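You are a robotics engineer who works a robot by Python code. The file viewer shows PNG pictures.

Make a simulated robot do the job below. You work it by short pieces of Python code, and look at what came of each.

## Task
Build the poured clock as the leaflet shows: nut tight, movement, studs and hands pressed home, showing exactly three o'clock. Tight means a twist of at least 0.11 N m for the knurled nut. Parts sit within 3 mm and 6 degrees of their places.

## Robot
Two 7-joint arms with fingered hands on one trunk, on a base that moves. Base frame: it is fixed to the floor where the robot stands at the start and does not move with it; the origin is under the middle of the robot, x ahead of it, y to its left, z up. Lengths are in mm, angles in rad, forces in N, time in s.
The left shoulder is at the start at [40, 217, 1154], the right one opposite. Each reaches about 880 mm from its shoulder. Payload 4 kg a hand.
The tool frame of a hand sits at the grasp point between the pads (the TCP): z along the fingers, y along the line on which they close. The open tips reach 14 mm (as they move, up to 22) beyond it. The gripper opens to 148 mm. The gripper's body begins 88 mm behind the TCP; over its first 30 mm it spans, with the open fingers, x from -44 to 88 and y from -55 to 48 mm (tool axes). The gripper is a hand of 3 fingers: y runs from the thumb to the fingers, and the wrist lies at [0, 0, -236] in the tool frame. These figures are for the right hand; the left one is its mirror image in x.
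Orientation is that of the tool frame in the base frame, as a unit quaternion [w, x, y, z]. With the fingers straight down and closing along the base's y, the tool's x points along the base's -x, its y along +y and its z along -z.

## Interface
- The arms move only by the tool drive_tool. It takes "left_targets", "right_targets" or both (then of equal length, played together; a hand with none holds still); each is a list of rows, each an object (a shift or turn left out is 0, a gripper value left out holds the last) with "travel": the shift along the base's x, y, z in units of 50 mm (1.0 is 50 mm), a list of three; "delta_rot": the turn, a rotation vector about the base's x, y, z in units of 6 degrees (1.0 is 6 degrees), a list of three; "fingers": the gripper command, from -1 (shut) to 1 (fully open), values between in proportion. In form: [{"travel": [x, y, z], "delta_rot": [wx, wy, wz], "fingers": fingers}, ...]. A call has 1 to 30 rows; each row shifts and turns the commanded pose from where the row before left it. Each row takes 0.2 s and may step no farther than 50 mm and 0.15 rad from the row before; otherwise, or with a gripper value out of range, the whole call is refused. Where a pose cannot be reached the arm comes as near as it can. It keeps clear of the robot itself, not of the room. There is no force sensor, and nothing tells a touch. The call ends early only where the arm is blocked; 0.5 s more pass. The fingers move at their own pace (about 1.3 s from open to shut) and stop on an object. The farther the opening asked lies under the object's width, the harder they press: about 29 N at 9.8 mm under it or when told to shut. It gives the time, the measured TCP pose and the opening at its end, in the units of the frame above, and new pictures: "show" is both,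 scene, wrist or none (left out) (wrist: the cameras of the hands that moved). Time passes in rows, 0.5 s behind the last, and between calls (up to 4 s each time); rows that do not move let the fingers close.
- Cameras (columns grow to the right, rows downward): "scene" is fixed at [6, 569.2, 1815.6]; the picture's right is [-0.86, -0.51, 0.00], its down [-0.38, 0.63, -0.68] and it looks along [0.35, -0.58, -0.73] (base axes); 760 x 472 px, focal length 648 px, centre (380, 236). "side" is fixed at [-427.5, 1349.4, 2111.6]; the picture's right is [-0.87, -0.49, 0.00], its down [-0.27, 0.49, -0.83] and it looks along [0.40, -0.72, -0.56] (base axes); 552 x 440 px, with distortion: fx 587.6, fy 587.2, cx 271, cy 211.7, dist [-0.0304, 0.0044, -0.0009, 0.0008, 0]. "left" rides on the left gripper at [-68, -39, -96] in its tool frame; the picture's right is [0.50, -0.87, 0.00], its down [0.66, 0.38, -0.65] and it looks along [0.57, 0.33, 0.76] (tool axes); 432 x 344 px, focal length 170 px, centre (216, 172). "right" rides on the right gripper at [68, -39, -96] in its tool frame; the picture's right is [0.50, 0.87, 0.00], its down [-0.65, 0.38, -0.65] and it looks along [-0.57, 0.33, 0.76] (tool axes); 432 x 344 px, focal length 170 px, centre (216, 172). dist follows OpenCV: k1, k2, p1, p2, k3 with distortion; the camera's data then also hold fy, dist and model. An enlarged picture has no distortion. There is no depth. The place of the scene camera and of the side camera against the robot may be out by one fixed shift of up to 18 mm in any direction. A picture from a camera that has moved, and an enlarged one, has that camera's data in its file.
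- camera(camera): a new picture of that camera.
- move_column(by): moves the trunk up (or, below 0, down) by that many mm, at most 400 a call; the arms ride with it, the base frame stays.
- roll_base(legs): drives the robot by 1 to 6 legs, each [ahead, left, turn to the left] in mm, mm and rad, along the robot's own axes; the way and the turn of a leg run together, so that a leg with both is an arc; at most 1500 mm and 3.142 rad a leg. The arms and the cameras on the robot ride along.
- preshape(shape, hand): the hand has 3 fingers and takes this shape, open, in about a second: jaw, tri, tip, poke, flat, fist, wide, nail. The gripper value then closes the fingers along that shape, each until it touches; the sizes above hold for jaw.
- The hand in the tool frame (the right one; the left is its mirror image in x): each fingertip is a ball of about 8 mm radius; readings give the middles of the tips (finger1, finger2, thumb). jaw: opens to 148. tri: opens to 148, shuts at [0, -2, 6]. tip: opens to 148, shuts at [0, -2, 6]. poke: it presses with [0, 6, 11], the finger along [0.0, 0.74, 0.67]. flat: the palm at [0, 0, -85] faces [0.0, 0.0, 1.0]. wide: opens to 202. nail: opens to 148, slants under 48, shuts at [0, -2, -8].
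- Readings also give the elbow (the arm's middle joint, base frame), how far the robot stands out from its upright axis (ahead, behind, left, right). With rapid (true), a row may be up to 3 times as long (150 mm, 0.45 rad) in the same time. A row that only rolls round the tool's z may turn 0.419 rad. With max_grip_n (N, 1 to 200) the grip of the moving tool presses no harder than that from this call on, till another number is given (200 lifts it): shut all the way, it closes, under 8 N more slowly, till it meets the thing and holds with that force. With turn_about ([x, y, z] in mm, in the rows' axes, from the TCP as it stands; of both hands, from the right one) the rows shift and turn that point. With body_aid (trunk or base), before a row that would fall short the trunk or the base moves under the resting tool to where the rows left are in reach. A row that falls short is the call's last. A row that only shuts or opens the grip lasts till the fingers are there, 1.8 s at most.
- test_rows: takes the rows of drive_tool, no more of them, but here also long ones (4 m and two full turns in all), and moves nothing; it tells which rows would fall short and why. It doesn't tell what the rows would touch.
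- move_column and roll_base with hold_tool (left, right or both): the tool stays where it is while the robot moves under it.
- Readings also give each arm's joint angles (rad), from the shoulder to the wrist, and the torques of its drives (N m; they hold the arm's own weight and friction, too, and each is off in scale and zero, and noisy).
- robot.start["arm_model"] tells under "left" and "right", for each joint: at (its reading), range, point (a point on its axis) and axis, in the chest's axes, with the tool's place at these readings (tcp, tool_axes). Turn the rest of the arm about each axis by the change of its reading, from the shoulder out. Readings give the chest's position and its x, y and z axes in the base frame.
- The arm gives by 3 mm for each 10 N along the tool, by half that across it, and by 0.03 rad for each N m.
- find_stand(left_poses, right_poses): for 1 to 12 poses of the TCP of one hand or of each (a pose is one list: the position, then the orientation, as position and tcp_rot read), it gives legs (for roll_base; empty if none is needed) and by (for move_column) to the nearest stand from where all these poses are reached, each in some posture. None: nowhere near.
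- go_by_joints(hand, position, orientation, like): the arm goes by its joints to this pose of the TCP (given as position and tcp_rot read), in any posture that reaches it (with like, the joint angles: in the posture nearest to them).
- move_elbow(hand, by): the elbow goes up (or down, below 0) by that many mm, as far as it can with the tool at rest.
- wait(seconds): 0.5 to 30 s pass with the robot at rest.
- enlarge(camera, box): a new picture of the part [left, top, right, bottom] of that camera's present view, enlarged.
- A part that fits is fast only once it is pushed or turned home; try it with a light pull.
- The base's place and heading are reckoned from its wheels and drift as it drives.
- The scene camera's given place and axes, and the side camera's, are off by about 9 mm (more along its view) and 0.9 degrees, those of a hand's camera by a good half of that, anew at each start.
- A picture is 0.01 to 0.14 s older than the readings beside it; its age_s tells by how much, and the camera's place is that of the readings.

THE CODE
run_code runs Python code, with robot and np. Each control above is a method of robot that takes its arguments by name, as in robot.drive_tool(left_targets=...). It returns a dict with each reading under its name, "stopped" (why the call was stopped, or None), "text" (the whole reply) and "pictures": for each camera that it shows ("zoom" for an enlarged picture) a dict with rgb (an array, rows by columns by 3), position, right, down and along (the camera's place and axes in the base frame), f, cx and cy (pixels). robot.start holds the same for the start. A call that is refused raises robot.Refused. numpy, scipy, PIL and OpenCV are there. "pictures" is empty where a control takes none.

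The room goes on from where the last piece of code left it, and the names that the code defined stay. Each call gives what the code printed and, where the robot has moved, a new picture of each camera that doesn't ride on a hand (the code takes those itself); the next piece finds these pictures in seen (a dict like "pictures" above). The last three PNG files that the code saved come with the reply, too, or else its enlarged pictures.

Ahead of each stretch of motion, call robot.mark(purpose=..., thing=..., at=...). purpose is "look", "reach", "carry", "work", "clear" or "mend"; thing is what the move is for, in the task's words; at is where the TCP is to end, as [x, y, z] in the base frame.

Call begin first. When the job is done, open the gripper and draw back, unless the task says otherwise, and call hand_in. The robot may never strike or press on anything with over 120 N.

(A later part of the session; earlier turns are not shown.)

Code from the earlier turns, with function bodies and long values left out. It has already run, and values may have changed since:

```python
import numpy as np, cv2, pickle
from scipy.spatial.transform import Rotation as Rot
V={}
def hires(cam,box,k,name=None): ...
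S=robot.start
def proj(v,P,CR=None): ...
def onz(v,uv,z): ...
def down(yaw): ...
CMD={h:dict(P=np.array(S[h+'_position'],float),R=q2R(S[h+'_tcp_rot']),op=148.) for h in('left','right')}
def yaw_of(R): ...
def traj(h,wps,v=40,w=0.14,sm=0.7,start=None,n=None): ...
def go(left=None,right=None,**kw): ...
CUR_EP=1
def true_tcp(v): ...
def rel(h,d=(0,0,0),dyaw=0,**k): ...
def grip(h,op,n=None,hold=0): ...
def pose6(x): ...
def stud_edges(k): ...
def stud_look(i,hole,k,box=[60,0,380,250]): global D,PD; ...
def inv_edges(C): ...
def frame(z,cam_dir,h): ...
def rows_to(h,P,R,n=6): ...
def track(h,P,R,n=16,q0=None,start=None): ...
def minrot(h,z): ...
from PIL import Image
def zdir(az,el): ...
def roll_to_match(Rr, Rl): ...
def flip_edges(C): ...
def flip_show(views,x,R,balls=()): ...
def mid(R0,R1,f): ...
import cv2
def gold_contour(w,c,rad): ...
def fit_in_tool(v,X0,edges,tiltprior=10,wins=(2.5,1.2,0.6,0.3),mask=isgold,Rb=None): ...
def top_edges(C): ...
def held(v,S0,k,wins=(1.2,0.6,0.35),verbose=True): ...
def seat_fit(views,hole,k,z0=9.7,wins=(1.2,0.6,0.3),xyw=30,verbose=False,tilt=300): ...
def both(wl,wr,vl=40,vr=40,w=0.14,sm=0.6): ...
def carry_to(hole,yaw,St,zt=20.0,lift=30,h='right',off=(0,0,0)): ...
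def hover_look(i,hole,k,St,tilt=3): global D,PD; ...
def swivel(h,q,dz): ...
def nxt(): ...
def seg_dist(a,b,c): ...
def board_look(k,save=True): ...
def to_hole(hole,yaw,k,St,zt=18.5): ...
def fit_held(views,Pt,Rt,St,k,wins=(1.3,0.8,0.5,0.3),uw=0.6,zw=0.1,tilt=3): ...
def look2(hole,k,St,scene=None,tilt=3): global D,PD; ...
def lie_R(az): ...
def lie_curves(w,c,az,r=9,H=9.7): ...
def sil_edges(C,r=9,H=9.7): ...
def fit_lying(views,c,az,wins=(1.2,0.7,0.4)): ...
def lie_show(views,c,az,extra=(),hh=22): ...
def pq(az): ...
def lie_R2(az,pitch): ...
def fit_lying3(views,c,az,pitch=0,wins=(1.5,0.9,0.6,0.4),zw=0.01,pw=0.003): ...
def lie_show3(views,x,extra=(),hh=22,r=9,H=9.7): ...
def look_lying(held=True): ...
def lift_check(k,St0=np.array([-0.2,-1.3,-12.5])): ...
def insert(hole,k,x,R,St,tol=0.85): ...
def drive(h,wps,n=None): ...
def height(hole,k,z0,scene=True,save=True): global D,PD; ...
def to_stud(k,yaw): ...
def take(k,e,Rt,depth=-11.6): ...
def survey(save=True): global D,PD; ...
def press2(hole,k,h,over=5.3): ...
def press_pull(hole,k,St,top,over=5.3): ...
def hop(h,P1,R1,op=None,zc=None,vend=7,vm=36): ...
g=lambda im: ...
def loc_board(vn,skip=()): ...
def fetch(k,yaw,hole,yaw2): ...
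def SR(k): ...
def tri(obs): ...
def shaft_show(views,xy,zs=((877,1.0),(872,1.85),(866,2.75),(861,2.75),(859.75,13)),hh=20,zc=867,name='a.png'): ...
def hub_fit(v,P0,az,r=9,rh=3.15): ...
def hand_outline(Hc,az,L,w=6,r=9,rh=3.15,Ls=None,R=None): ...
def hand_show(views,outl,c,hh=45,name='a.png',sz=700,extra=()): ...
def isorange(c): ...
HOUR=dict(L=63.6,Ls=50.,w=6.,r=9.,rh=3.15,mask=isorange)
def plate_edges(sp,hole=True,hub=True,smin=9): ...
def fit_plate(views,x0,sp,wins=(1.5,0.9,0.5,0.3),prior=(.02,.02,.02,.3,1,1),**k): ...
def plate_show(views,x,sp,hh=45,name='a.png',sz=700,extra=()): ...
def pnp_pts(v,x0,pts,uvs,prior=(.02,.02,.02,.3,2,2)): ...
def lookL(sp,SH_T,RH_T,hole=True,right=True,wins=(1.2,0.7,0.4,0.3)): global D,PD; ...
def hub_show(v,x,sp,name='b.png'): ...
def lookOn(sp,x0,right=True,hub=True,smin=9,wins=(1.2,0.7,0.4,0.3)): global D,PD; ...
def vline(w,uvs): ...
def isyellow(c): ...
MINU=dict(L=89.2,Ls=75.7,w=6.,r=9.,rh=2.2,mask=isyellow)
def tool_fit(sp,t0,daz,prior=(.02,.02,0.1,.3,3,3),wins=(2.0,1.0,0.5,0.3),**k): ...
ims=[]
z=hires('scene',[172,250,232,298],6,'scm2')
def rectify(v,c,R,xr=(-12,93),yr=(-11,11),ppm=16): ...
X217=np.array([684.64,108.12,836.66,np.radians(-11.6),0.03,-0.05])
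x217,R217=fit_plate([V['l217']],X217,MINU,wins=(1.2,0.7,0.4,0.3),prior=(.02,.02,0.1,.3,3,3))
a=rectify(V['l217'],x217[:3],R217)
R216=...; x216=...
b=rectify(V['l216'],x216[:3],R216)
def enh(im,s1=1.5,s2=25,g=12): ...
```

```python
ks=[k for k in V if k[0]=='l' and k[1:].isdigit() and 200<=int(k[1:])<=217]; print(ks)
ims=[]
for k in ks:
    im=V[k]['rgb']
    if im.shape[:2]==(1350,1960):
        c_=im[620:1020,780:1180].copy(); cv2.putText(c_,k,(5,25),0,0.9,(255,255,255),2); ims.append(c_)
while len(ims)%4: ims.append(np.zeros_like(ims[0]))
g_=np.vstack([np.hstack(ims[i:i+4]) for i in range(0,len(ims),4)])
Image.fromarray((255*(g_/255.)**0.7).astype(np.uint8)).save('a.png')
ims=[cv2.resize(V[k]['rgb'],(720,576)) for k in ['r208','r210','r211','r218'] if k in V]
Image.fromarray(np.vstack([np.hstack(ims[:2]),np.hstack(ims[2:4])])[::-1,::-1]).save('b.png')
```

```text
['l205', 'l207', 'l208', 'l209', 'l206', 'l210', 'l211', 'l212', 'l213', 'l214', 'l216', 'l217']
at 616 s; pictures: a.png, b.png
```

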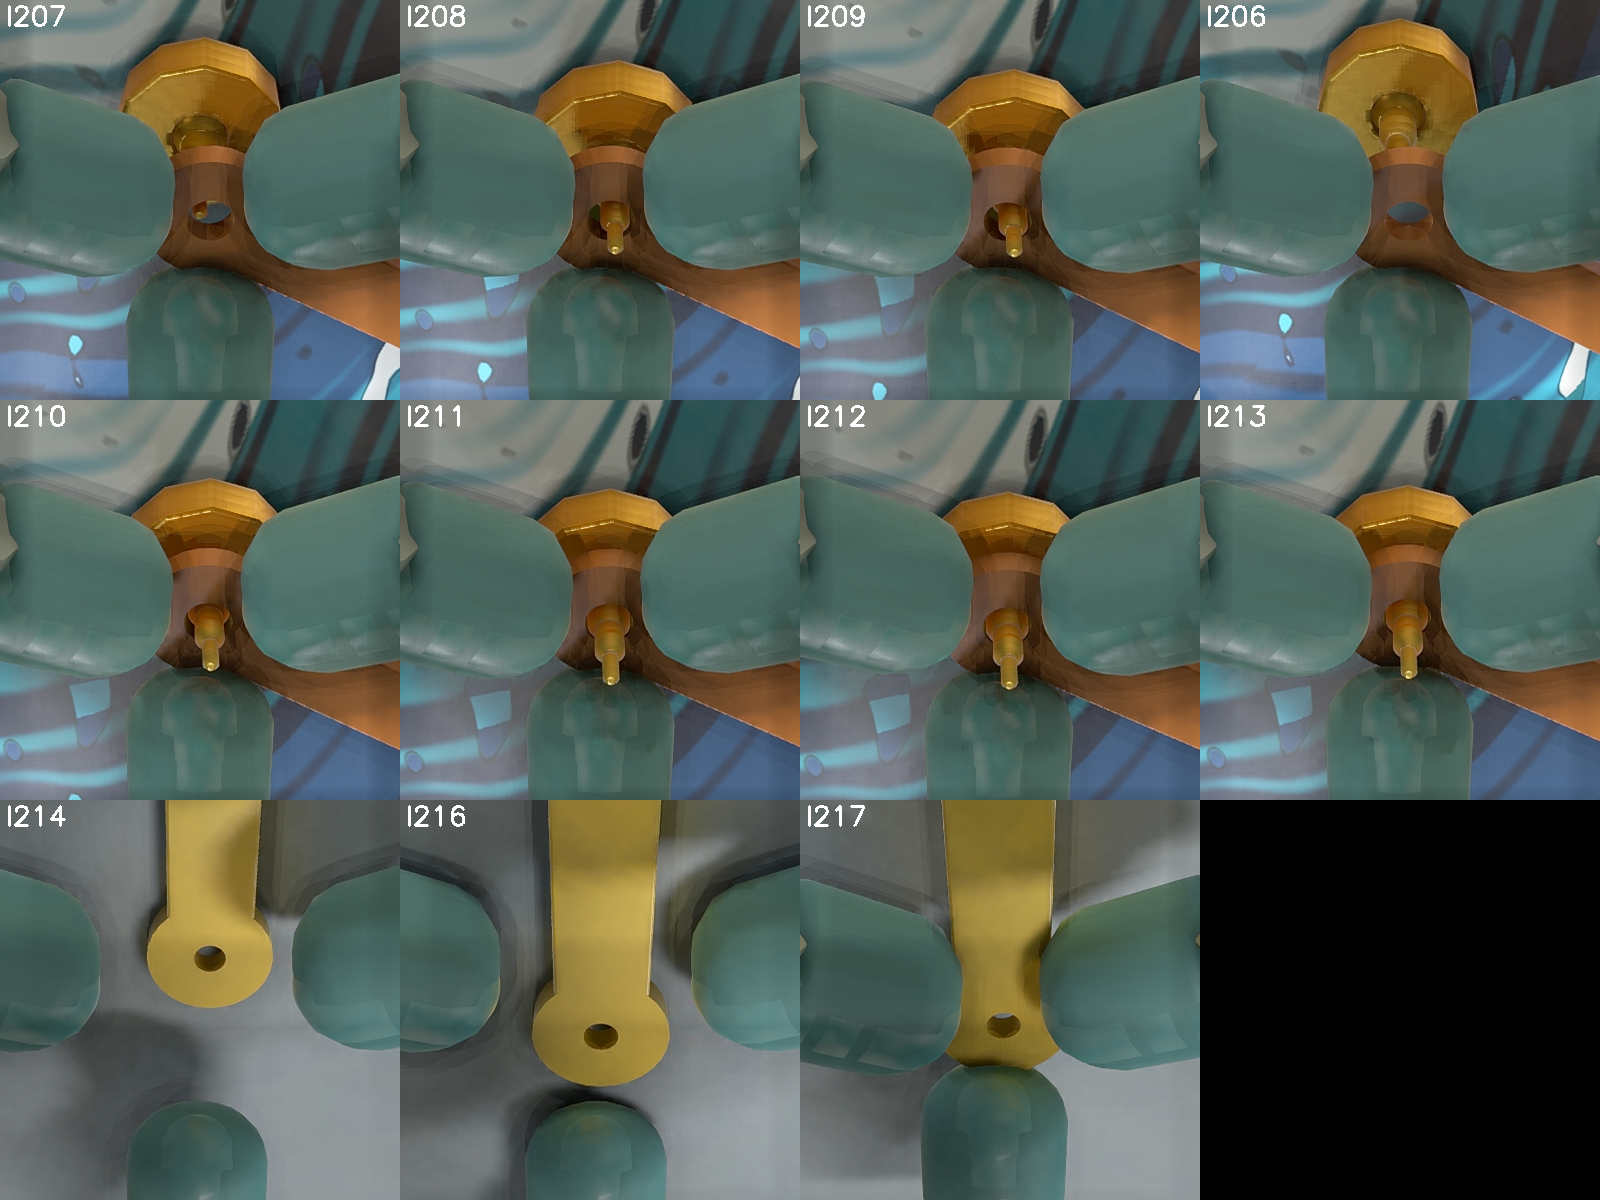

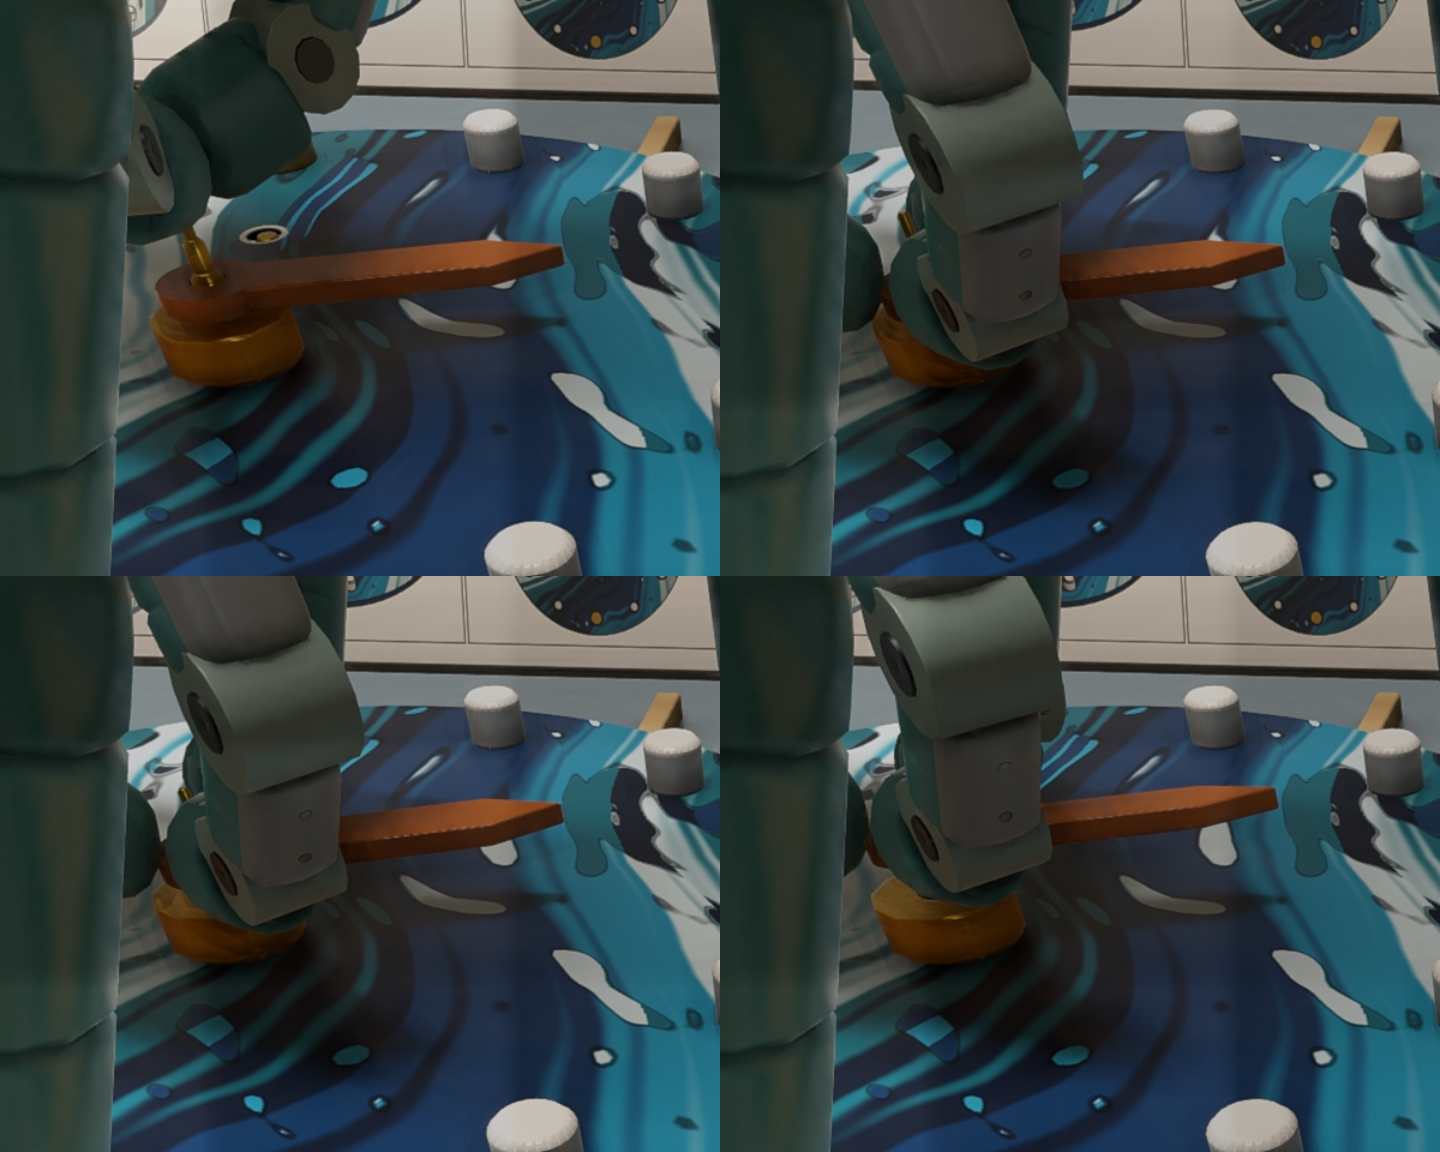

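```python
def refit(k,sp,daz,t0=(-0.5,-1.3,-6.5),**kw):
    v=V[k]
    if 'ep' not in v: v['ep']=CUR_EP; v['e']=np.zeros(6)
    Pt,Rt=true_tcp(v)
    x,R=fit_plate([v],np.r_[Pt+Rt@np.array(t0),np.radians(yaw_of(Rt)+daz),0,0],sp,wins=(2.5,1.5,1.0,0.5,0.3),prior=(.02,.02,0.02,.3,1,1),verbose=False,**kw)
    Rr=Rt.T@R
    print(k,v['rgb'].shape,'in tool',Rt.T@(x[:3]-Pt),'daz %.1f'%(np.degrees(x[3])-yaw_of(Rt)),'pitch(tip up) %.1f roll %.1f'%(np.degrees(np.arcsin(-Rr[2,0])),np.degrees(np.arcsin(-Rr[2,1]))),'TCP',Pt)
    return x,R
refit('l216',MINU,-30,t0=(1.5,0,-7)); refit('l217',MINU,-28.4)
for k in ['l205','l206','l207','l208']:
    try:
        xx,RR=refit(k,HOUR,-150)
    except Exception as e: print(k,e)
print([k for k in V if k[0]=='l' and k[1:].isdigit() and 195<=int(k[1:])<=206])
ims=[cv2.resize(V[k]['rgb'],(800,int(800*V[k]['rgb'].shape[0]/V[k]['rgb'].shape[1]))) for k in ['l205','l206']]
Image.fromarray(np.vstack(ims)).save('a.png')
```

```text
Traceback (most recent call last):
  File "code271", line 10, in <module>
    refit('l216',MINU,-30,t0=(1.5,0,-7)); refit('l217',MINU,-28.4)
    ~~~~~^^^^^^^^^^^^^^^^^^^^^^^^^^^^^^^
  File "code271", line 6, in refit
    x,R=fit_plate([v],np.r_[Pt+Rt@np.array(t0),np.radians(yaw_of(Rt)+daz),0,0],sp,wins=(2.5,1.5,1.0,0.5,0.3),prior=(.02,.02,0.02,.3,1,1),verbose=False,**kw)
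        ~~~~~~~~~^^^^^^^^^^^^^^^^^^^^^^^^^^^^^^^^^^^^^^^^^^^^^^^^^^^^^^^^^^^^^^^^^^^^^^^^^^^^^^^^^^^^^^^^^^^^^^^^^^^^^^^^^^^^^^^^^^^^^^^^^^^^^^^^^^^^^^^^^^^
  File "code249", line 19, in fit_plate
    return fit_edges(views,x0,plate_edges(sp,**k),mask=sp['mask'],wins=wins,prior=prior)
                              ~~~~~~~~~~~^^^^^^^^
TypeError: plate_edges() got an unexpected keyword argument 'verbose'
at 616 s; pictures: none, as the robot has not moved
```

```python
def refit(k,sp,daz,t0=(-0.5,-1.3,-6.5),**kw):
    v=V[k]
    if 'ep' not in v: v['ep']=CUR_EP; v['e']=np.zeros(6)
    Pt,Rt=true_tcp(v)
    x,R=fit_plate([v],np.r_[Pt+Rt@np.array(t0),np.radians(yaw_of(Rt)+daz),0,0],sp,wins=(2.5,1.5,1.0,0.5,0.3),prior=(.02,.02,0.02,.3,1,1),**kw)
    Rr=Rt.T@R
    print(k,v['rgb'].shape,'in tool',Rt.T@(x[:3]-Pt),'daz %.1f'%(np.degrees(x[3])-yaw_of(Rt)),'pitch(tip up) %.1f roll %.1f'%(np.degrees(np.arcsin(-Rr[2,0])),np.degrees(np.arcsin(-Rr[2,1]))),'TCP',Pt)
    return x,R
refit('l216',MINU,-30,t0=(1.5,0,-7)); refit('l217',MINU,-28.4)
for k in ['l205','l206','l207','l208']:
    try:
        xx,RR=refit(k,HOUR,-150)
    except Exception as e: print(k,e)
print([k for k in V if k[0]=='l' and k[1:].isdigit() and 195<=int(k[1:])<=206])
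ims=[cv2.resize(V[k]['rgb'],(800,int(800*V[k]['rgb'].shape[0]/V[k]['rgb'].shape[1]))) for k in ['l205','l206']]
Image.fromarray(np.vstack(ims)).save('a.png')
```

```text
pos [681.82 109.47 818.65] yaw -13.2 tilt deg [0.14 0.42] n [140] med 0.021
l216 (1350, 1960, 3) in tool [-0.09 -0.71 -7.53] daz -30.1 pitch(tip up) -0.3 roll 0.2 TCP [681.5  110.1  811.12]
pos [684.66 108.12 836.69] yaw -11.5 tilt deg [ 1.65 -3.01] n [103] med 0.023
l217 (1350, 1960, 3) in tool [-0.87 -1.57 -6.6 ] daz -28.4 pitch(tip up) 2.8 roll 2.4 TCP [683.35 109.35 830.09]
pos [494.44  87.07 906.5 ] yaw -178.1 tilt deg [0. 0.] n [0] med nan
l205 (1376, 1728, 3) in tool [-0.5 -1.3 -6.5] daz -150.0 pitch(tip up) -0.1 roll -0.2 TCP [494.61  88.44 900.  ]
pos [ 498.33 -321.61  886.38] yaw -77.2 tilt deg [-1.82  0.34] n [86] med 0.028
l206 (1350, 1960, 3) in tool [-1.05 -2.48 -6.49] daz -151.0 pitch(tip up) 1.6 roll -1.1 TCP [ 495.7  -321.92  879.87]
pos [ 497.68 -322.24  878.19] yaw -75.0 tilt deg [-1.67  3.17] n [86] med 0.025
l207 (1350, 1960, 3) in tool [-0.92 -2.67 -6.32] daz -150.2 pitch(tip up) 0.7 roll -3.4 TCP [ 494.85 -322.46  871.87]
pos [ 495.54 -321.51  870.21] yaw -75.1 tilt deg [-2.59  4.5 ] n [87] med 0.040
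l208 (1350, 1960, 3) in tool [-0.05 -2.17 -5.07] daz -149.9 pitch(tip up) 1.3 roll -4.9 TCP [ 493.43 -321.    865.13]
['l205', 'l206']
at 616 s; pictures: a.png
```

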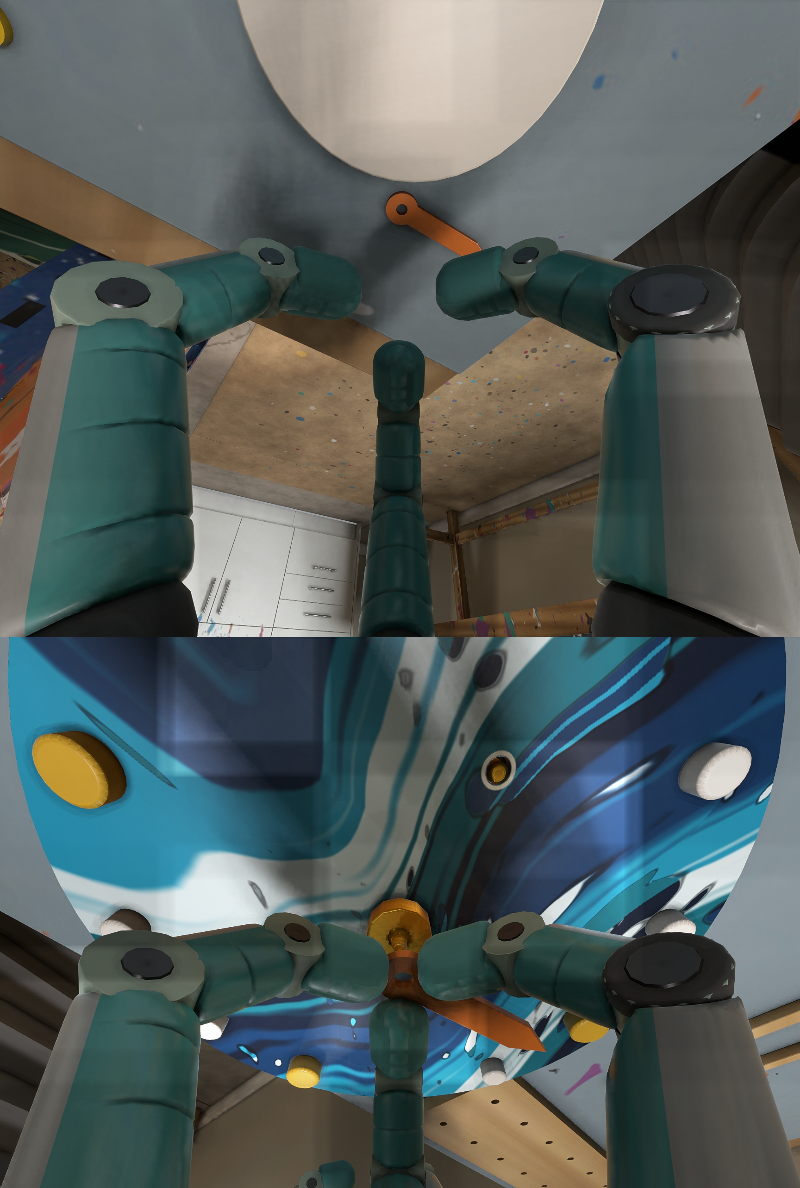

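```python
s=V['scm']; az=np.radians(-7.2)
x0=np.r_[661.9,62.4,823.3,az+np.radians(2.3),-np.pi/2*np.cos(az),-np.pi/2*np.sin(az)]
print(pose6(x0))
sp2=dict(MINU,mask=lambda c:(c[...,0]>c[...,2]*1.4))
xe,Re=fit_plate([s],x0,sp2,wins=(1.5,1.0,0.6,0.4),prior=(.02,.02,3,.3,30,.3))
print(Re, 'blade az',np.degrees(np.arctan2(Re[1,0],Re[0,0])))
plate_show([s],xe,MINU,hh=60,name='a.png',sz=900)
st=hires('scene',[235,245,325,330],6,'stand'); 
Image.fromarray(st['rgb']).save('b.png')
```

```text
[[ 0.99 -0.04  0.13]
 [-0.13  0.01  0.99]
 [-0.04 -1.    0.  ]]
pos [661.91  62.53 823.3 ] yaw -4.6 tilt deg [-89.86  10.9 ] n [149] med 0.059
[[ 0.99 -0.04  0.12]
 [-0.12 -0.    0.99]
 [-0.04 -1.   -0.01]] blade az -6.939899726500178
at 616 s; pictures: a.png, b.png
```

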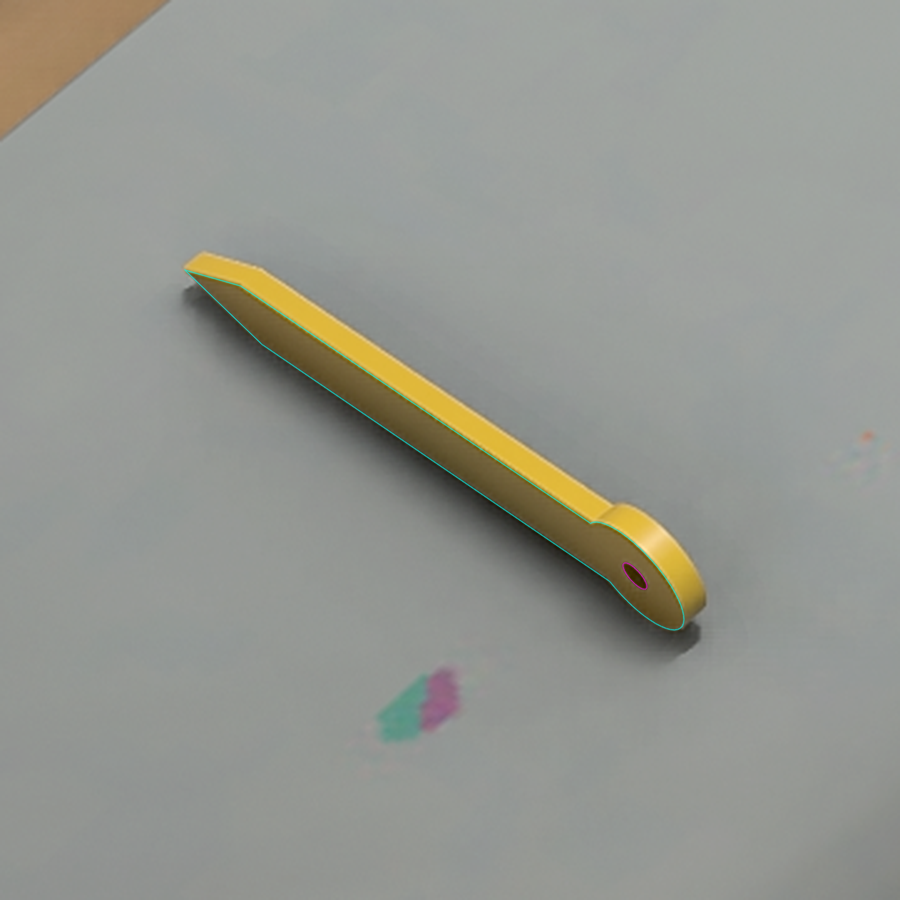

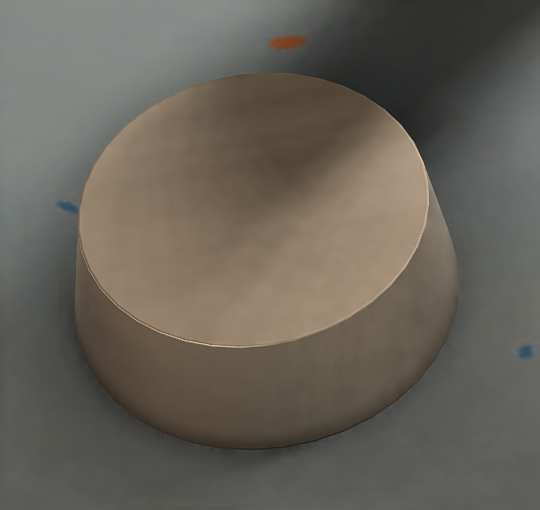

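```python
st=V['stand']
top=np.array([(80,215),(100,158),(170,97),(265,73),(345,88),(405,135),(428,195),(412,255),(350,318),(235,347),(150,330),(95,280)],float)
bot=np.array([(76,320),(100,380),(160,428),(250,449),(340,430),(415,378),(458,295)],float)
def cfit(P):
    A=np.c_[2*P[:,:2],np.ones(len(P))]; s_=np.linalg.lstsq(A,(P[:,:2]**2).sum(1),rcond=None)[0]; r=np.sqrt(s_[2]+s_[0]**2+s_[1]**2); return s_[:2],r,np.abs(np.linalg.norm(P[:,:2]-s_[:2],axis=1)-r).max()
print('bottom',cfit(np.array([onz(st,u,814.3) for u in bot])))
for z in (850,855,859,863): print(z,cfit(np.array([onz(st,u,z) for u in top])))
# the stand in the earlier hand-camera picture
v=V['l205']; print(v['rgb'].shape)
k=1728/800
pts=np.array([(238,2),(262,62),(300,120),(360,168),(417,181),(480,165),(545,112),(585,52),(602,3)],float)*k
for z in (850,855,859,863): print('l205',z,cfit(np.array([onz(v,u,z) for u in pts])))
```

```text
bottom (array([535.53,  12.24]), np.float64(61.4392974670812), np.float64(0.6009081896246187))
850 (array([540.12,   7.59]), np.float64(55.31273008352898), np.float64(0.6295854786717996))
855 (array([537.32,  10.52]), np.float64(55.029494365899474), np.float64(0.6263616078749195))
859 (array([535.08,  12.87]), np.float64(54.8029057917918), np.float64(0.6237825112474766))
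863 (array([532.84,  15.22]), np.float64(54.576317217685656), np.float64(0.6212034146145271))
(1376, 1728, 3)
l205 850 (array([535.06,  10.82]), np.float64(58.35840867626337), np.float64(0.6732687034593567))
l205 855 (array([534.99,  11.39]), np.float64(56.30437548736181), np.float64(0.649571753983949))
l205 859 (array([534.93,  11.84]), np.float64(54.66114893623673), np.float64(0.6306141944012964))
l205 863 (array([534.87,  12.3 ]), np.float64(53.017922385112506), np.float64(0.6116566348173649))
at 616 s; pictures: none, as the robot has not moved
```

```python
STC=np.array([535.2,12.4]); STR=54.8; STZ=858.6
AZE=-6.94; pE,qE=np.array([np.cos(np.radians(AZE)),np.sin(np.radians(AZE)),0]),np.array([-np.sin(np.radians(AZE)),np.cos(np.radians(AZE)),0])
HE=xe[:3]-2*qE
R1=down(AZE); G=HE+38*pE-R1@np.array([0,-4.6,0]); P1=np.r_[G[:2],842]+[-0.6,-1.2,0]; print(G,P1)
c=CMD['left']; P0=c['P']; u=np.r_[(P1-P0)[:2],0]; u/=np.linalg.norm(u)
w=[dict(P=P0+[0,0,9],v=10,op=0),dict(P=np.r_[P0[:2],896]+u*25,R=mid(c['R'],R1,0.08),v=24,op=6),dict(P=np.r_[P1[:2],885]-u*90,R=mid(c['R'],R1,0.8),v=42,op=30),dict(P=np.r_[P1[:2],862]-u*14,R=mid(c['R'],R1,0.98),v=34,op=34),dict(P=P1,R=R1,v=14,op=34)]
t=traj('left',w,sm=0.6); print(len(t),[round(a['op'],1) for a in t])
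robot.mark(purpose='mend',thing='yellow minute hand (dropped, standing on its edge)',at=[float(q) for q in P1])
r=go(left=t); print(S['left_position'],S['left_opening'],S['left_joint angles'])
v=hires('left',[20,0,412,270],6,'l%d'%nxt()); v['ep']=CUR_EP; v['e']=np.zeros(6)
Image.fromarray(v['rgb']).save('a.png')
```

```text
[699.95  60.52 823.3 ] [699.35  59.32 842.  ]
16 [np.float64(0.2), np.float64(1.9), np.float64(5.8), np.float64(9.2), np.float64(12.3), np.float64(15.3), np.float64(18.3), np.float64(21.3), np.float64(24.3), np.float64(27.3), np.float64(29.9), np.float64(31.8), np.float64(33.3), np.float64(33.9), np.float64(34.0), np.float64(34.0)]
[699.9, 61.4, 841.4] 33.4 [1.665, 0.859, -2.002, 1.333, -1.836, 1.457, -1.323]
at 620 s; pictures: scene, side
```

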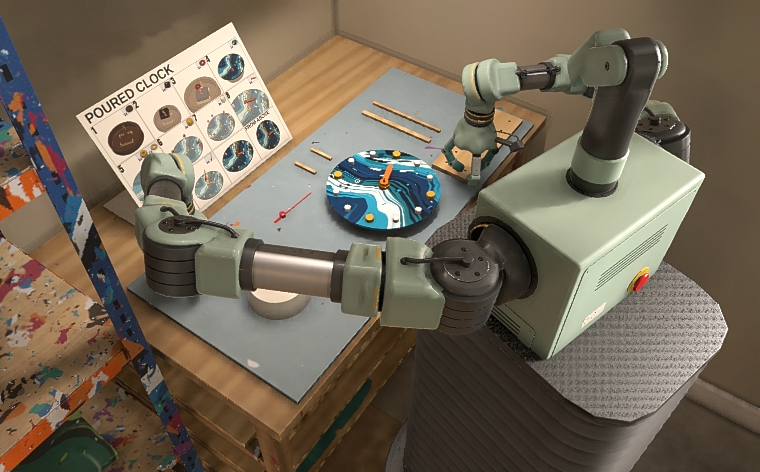

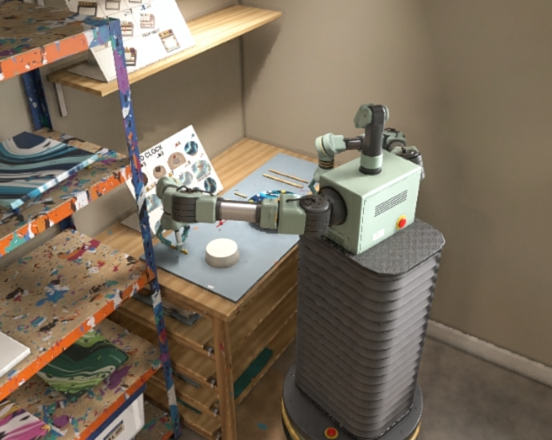

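```python
print(v['rgb'].shape)
x0=xe.copy(); x0[:3]=xe[:3]-4*qE
uv=proj(v,np.array([x0[:3],x0[:3]+89*pE])); print(uv)
Image.fromarray(cv2.resize(v['rgb'],(1176,810),interpolation=cv2.INTER_AREA)).save('a.png')
lo=(uv.min(0)-110).clip(0).astype(int); hi=(uv.max(0)+110).astype(int)
cr=v['rgb'][lo[1]:hi[1],lo[0]:hi[0]]; cr=(255*(cr/255.)**0.7).astype(np.uint8)
Image.fromarray(cv2.resize(cr,None,fx=1.4,fy=1.4,interpolation=cv2.INTER_CUBIC)).save('b.png')
```

```text
(1620, 2352, 3)
[[1345.73 1061.25]
 [ 975.73  469.18]]
at 620 s; pictures: a.png, b.png
```

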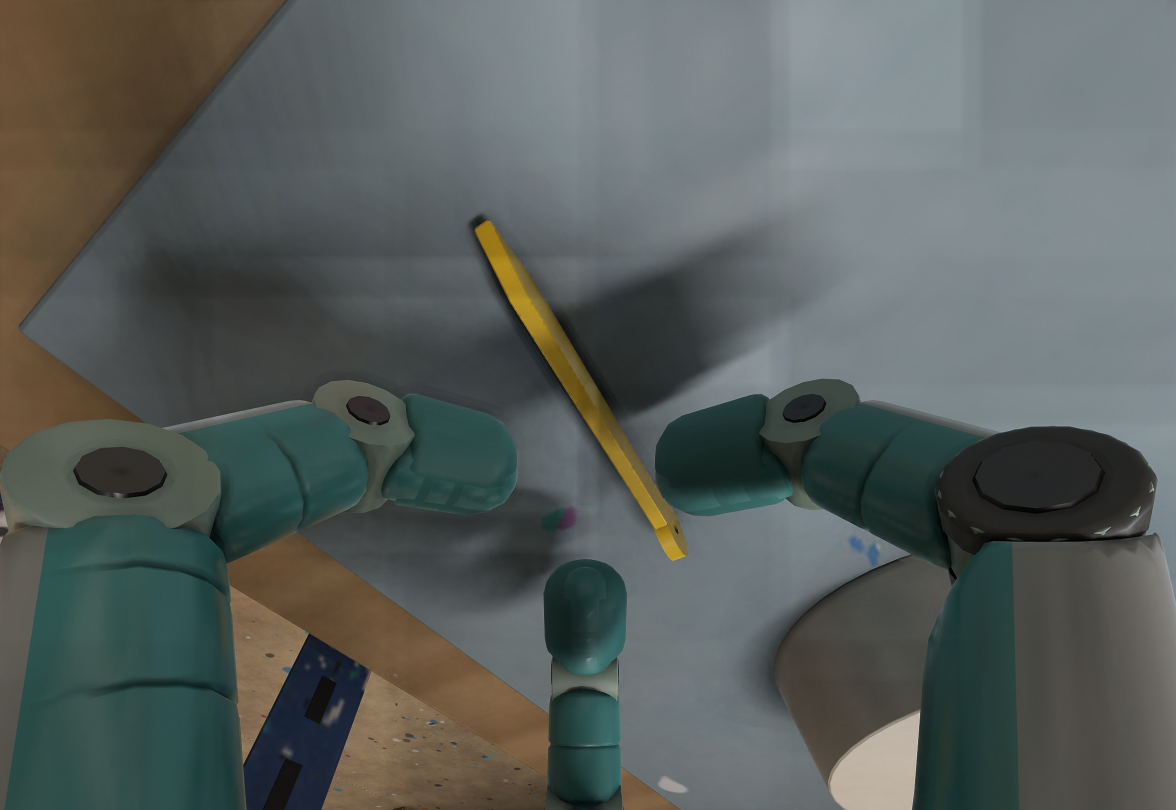

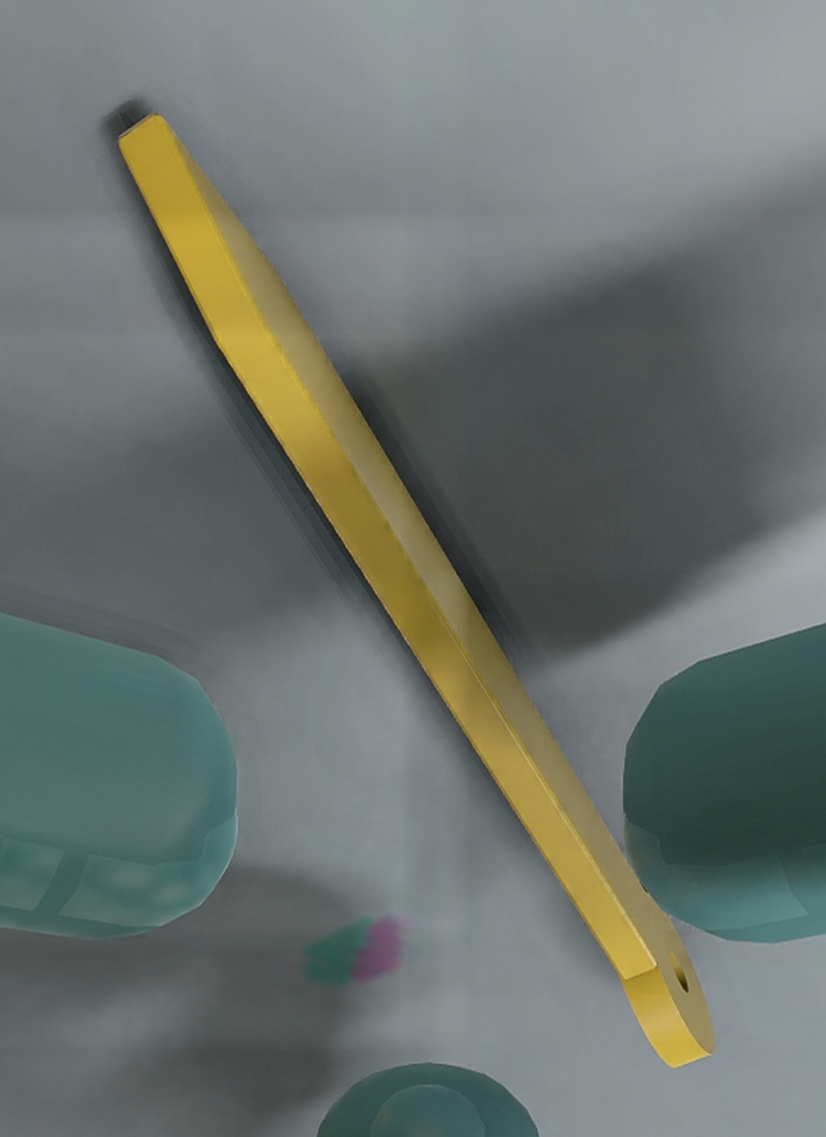

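```python
VE=v
def crop(v,c,h,k):
    c=np.round(c).astype(int); cr=v['rgb'][c[1]-h:c[1]+h,c[0]-h:c[0]+h]; return cv2.resize(cr,None,fx=k,fy=k,interpolation=cv2.INTER_CUBIC)
Image.fromarray(np.hstack([crop(v,np.array([972,465]),50,7),crop(v,np.array([1335,1060]),70,5)])).save('a.png')
# fit with both faces' outlines
xm,Rm_=fit_plate([v],x0+[0,0,0,0,0,0],dict(MINU,mask=lambda c:(c[...,0]>c[...,2]*1.3)),wins=(1.5,1.0,0.6,0.4),prior=(.02,.02,3,.3,30,.3))
Pt,Rt=true_tcp(v); print(Pt,CMD['left']['P']-Pt,'hub in tool',Rt.T@(xm[:3]-Pt), 'az',np.degrees(np.arctan2(Rm_[1,0],Rm_[0,0])),yaw_of(Rt))
o=hand_outline(xm[:3],0,89.2,w=6,r=9,rh=2.2,Ls=75.7,R=Rm_); o2=[a+4*Rm_[:,2] for a in o]
hand_show([v],o+o2[:1],xm[:3]+Rm_[:,0]*42,hh=45,name='b.png',sz=1000)
```

```text
pos [662.36  57.3  823.29] yaw -4.1 tilt deg [-88.9  10.6] n [149] med 0.040
[698.86  62.11 841.48] [ 0.49 -2.78  0.52] hub in tool [35.61 -9.28 18.22] az -6.775531088497609 -7.138879045051631
at 620 s; pictures: a.png, b.png
```

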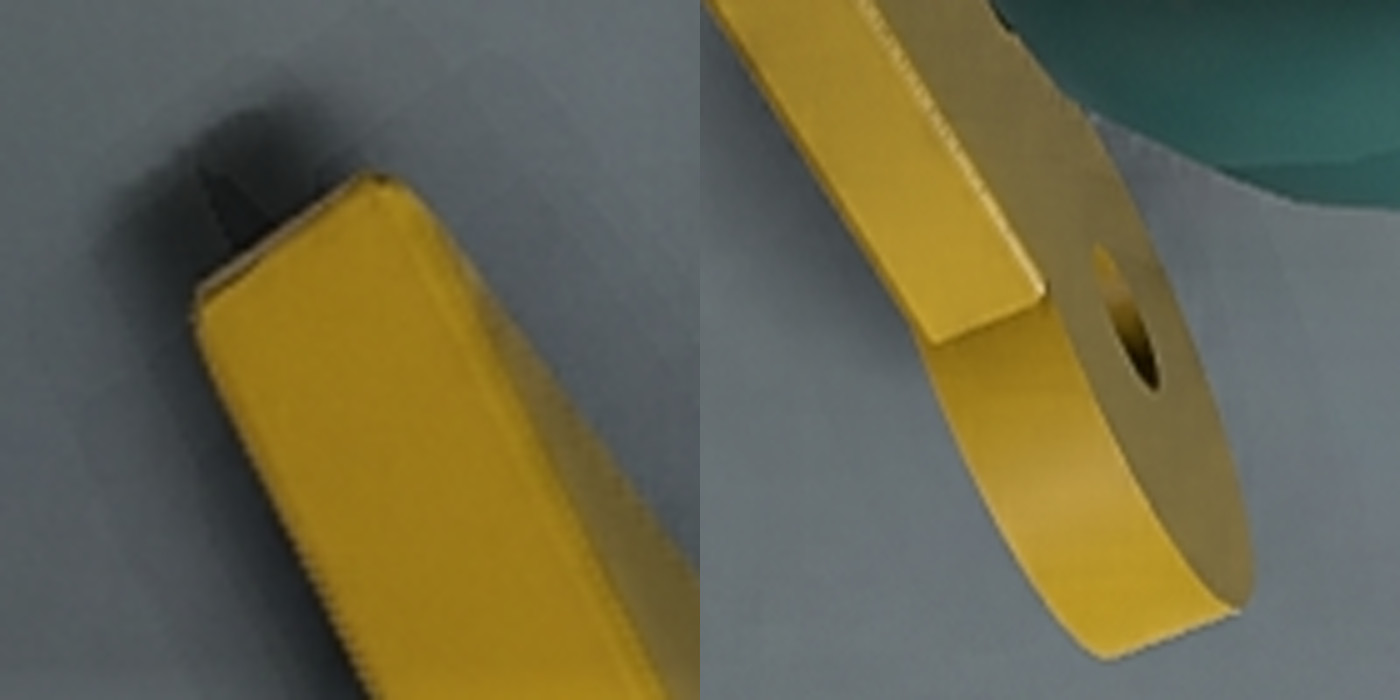

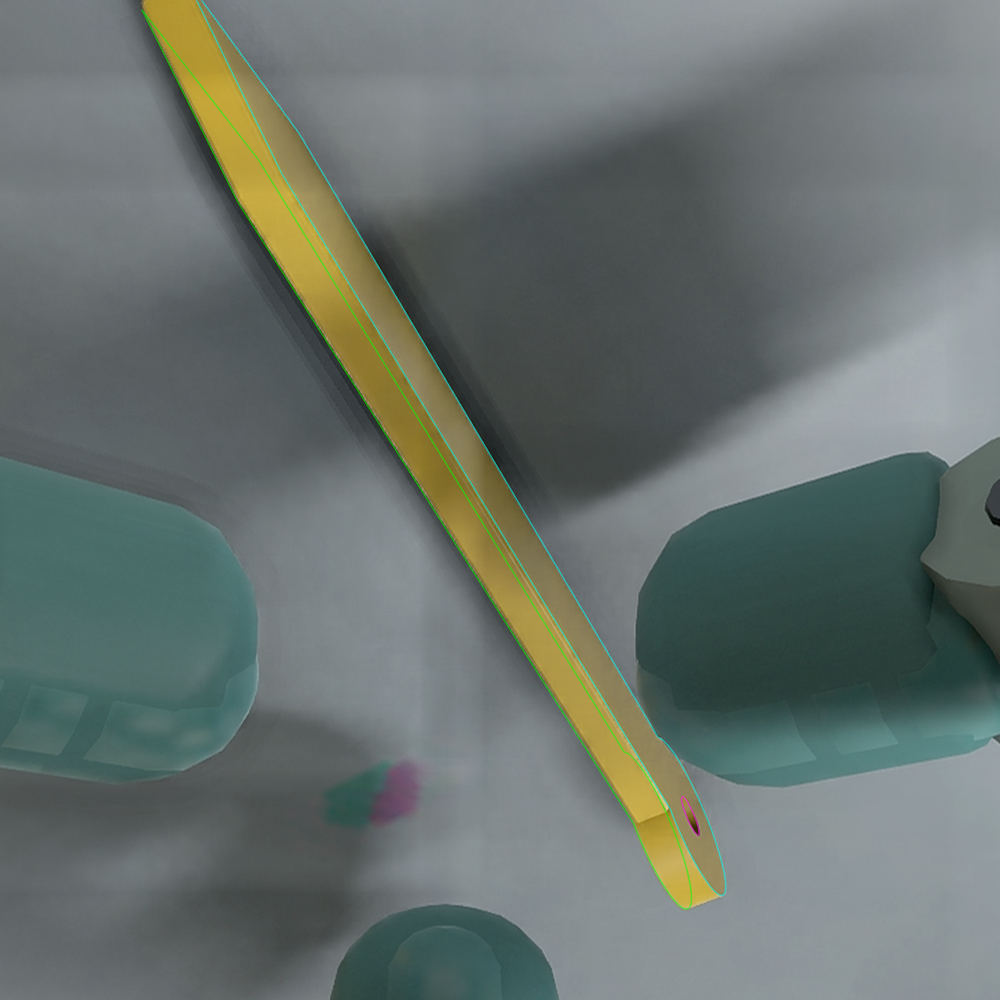

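```python
x214,R214=refit('l214',MINU,-30,t0=(-0.5,-1.3,8.5))
def enh2(im,s1=2.0,s2=14,g=25):
    L=np.log(im.astype(np.float32)[...,:2].mean(2)+5); m=((im[...,0].astype(float)-im[...,2])>40).astype(np.float32); m=cv2.erode(m,np.ones((21,21)))
    col=(L*m).sum(0)/(m.sum(0)+1e-3); L=L-col[None]
    lo=cv2.GaussianBlur(L*m,(0,0),s2)/(cv2.GaussianBlur(m,(0,0),s2)+1e-4); hi=cv2.GaussianBlur(L*m,(0,0),s1)/(cv2.GaussianBlur(m,(0,0),s1)+1e-4)
    return (hi-lo)*m
E_=[enh2(rectify(V[k],xx[:3],RR,yr=(-7,7))) for k,xx,RR in [('l214',x214,R214),('l216',x216,R216),('l217',x217,R217)]]
Image.fromarray(np.clip(128+np.vstack(E_)*255*40,0,255).astype(np.uint8)).save('a.png')
for i,j in [(0,1),(0,2),(1,2)]:
    for lo,hi in [(400,900),(900,1400)]:
        a_,b_=E_[i][:,lo:hi],E_[j][:,lo:hi]
        print(i,j,lo,'same %.2f mirrored %.2f'%(np.corrcoef(a_[40:-40].ravel(),b_[40:-40].ravel())[0,1],np.corrcoef(a_[40:-40].ravel(),b_[::-1][40:-40].ravel())[0,1]))
```

```text
pos [682.49 108.77 818.84] yaw -13.2 tilt deg [-0.16  0.2 ] n [138] med 0.020
l214 (1350, 1960, 3) in tool [-0.95 -2.64  7.59] daz -30.1 pitch(tip up) -0.1 roll 0.0 TCP [680.81 111.05 826.42]
0 1 400 same -0.01 mirrored 0.09
0 1 900 same 0.10 mirrored -0.08
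0 2 400 same -0.11 mirrored 0.00
0 2 900 same 0.08 mirrored -0.01
1 2 400 same -0.10 mirrored 0.09
1 2 900 same 0.11 mirrored -0.28
at 620 s; pictures: a.png
```

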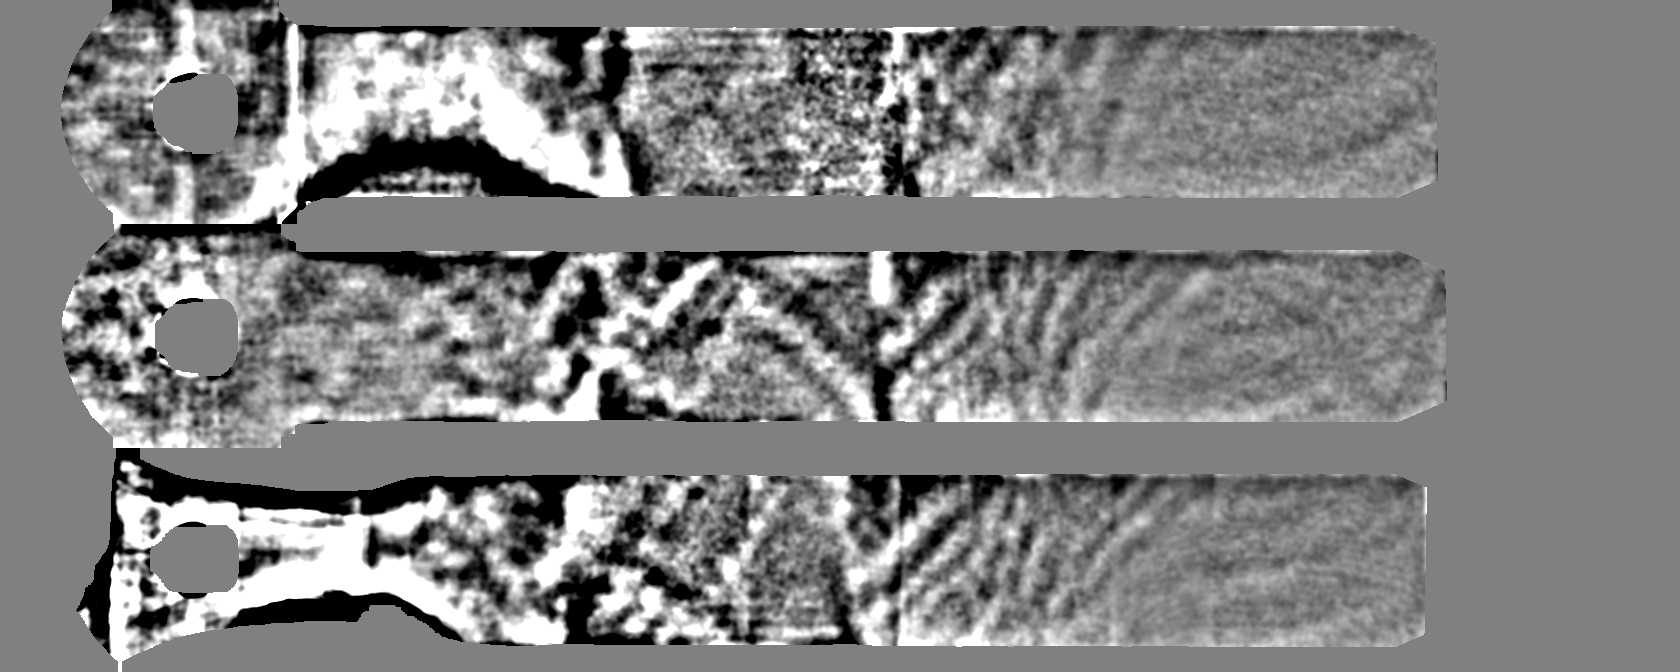

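```python
d=-2.45*qE+[0,0,-28.6]
c=CMD['left']
t=traj('left',[dict(P=c['P']+np.r_[d[:2],-12],v=12),dict(P=c['P']+d,v=7)],sm=0.5)
for a in t: a['op']=34
robot.mark(purpose='mend',thing='yellow minute hand (pinch its blade)',at=[float(q) for q in t[-1]['P']])
r=go(left=t); print(len(t),S['left_position'],S['left_opening'],S['left_fingertips'])
spE=dict(MINU,mask=lambda c:(c[...,0]>c[...,2]*1.3))
def edge_look(x0,prior=(.02,.02,.3,.3,10,.3)):
    v=hires('left',[20,0,412,270],5,'l%d'%nxt()); v['ep']=CUR_EP; v['e']=np.zeros(6)
    xm,Rm_=fit_plate([v],x0,spE,wins=(2.0,1.2,0.6,0.4),prior=prior)
    Pt,Rt=true_tcp(v); h=Rt.T@(xm[:3]-Pt); b=Rt.T@Rm_[:,0]; n=Rt.T@Rm_[:,2]
    print('TCP',Pt,'cmd-true',CMD['left']['P']-Pt,'hub in tool',h,'mid-plane at TCP',h+b*(-h[0]/b[0])+2*n,'normal',n,'blade',b)
    o=hand_outline(xm[:3],0,89.2,w=6,r=9,rh=2.2,Ls=75.7,R=Rm_); o2=[a+4*Rm_[:,2] for a in o]
    hand_show([v],o+o2[:1],xm[:3]+Rm_[:,0]*42,hh=55,name='a.png',sz=1000)
    return v,xm,Rm_,Pt,Rt
v,xm2,Rm2,Pt,Rt=edge_look(xm)
```

```text
5 [699.4, 57.9, 812.6] 33.4 [[-21.0, 11.9, -8.3], [23.1, 12.9, -8.2], [0.8, -24.9, -7.4]]
pos [660.32  57.57 823.38] yaw -2.5 tilt deg [-88.9    9.84] n [148] med 0.038
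TCP [697.16  58.9  813.29] cmd-true [ 1.89 -2.01  0.11] hub in tool [ 36.41  -5.85 -10.05] mid-plane at TCP [ 0.03 -3.35 -7.65] normal [ 0.01  1.   -0.01] blade [-1.    0.01  0.07]
at 621 s; pictures: scene, side, a.png
```

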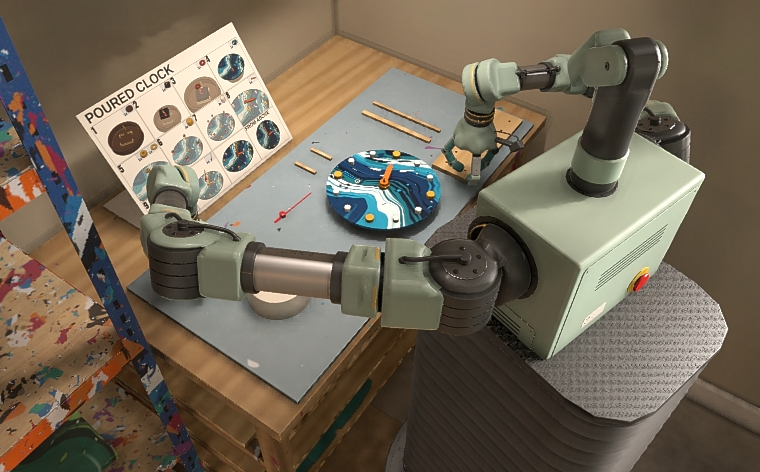

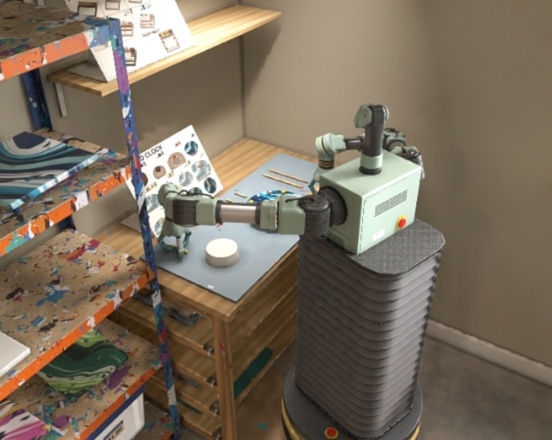

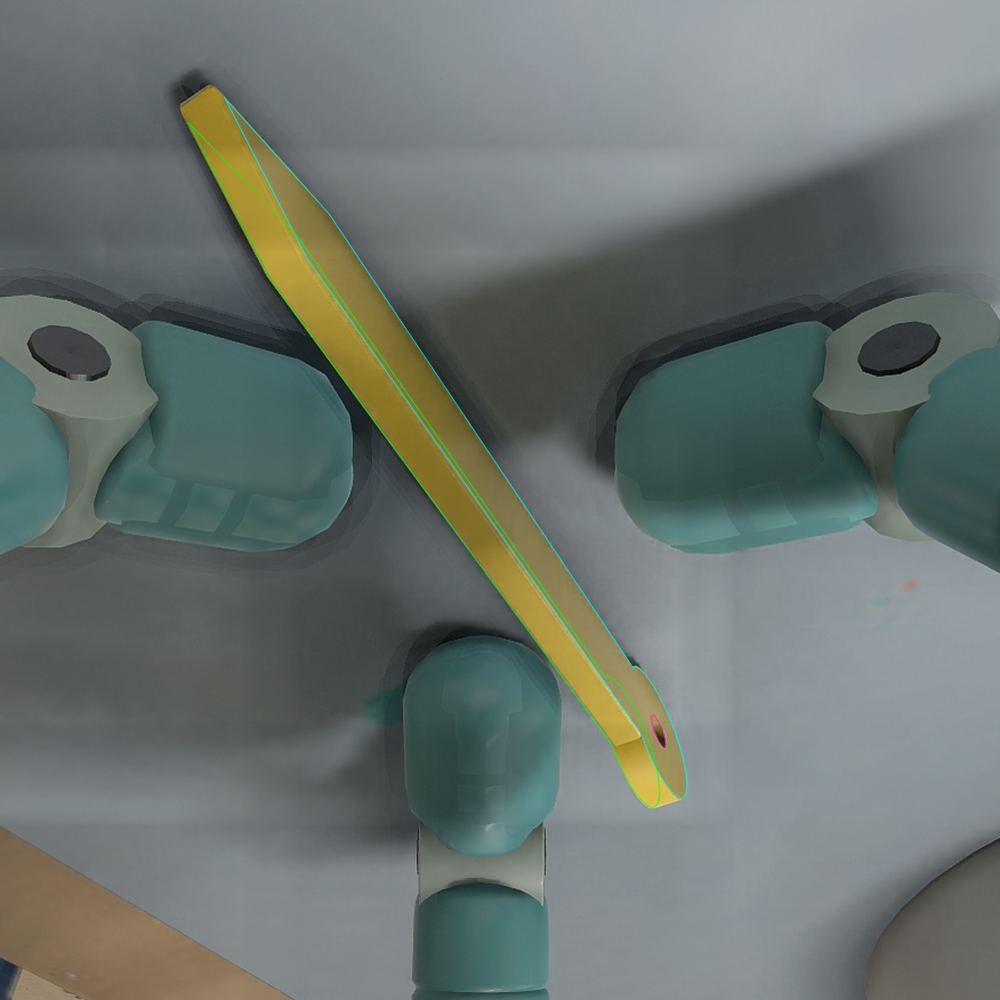

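```python
grip('left',0,n=5); print(S['left_opening'],S['left_fingertips'])
drive('left',[rel('left',(0,0,5),op=0),rel('left',(0,0,13),op=0)]); print(S['left_opening'],S['left_fingertips'])
x0=xm2.copy(); x0[2]+=13
v,xm3,Rm3,Pt,Rt=edge_look(x0,prior=(.02,.02,.1,.3,1,.3))
```

```text
4.3 [[-7.1, 4.5, -8.3], [6.9, 5.0, -7.5], [-0.5, -12.2, -7.8]]
4.1 [[-7.1, 4.5, -8.3], [6.9, 5.0, -7.5], [-0.5, -12.2, -7.8]]
pos [662.46  58.21 836.66] yaw -3.5 tilt deg [-88.75  11.47] n [135] med 0.045
TCP [699.32  59.36 825.94] cmd-true [-0.27 -2.47  0.46] hub in tool [ 36.44  -5.67 -10.72] mid-plane at TCP [-0.01 -3.86 -8.25] normal [-0.01  1.   -0.01] blade [-1.   -0.01  0.07]
at 624 s; pictures: scene, side, a.png
```

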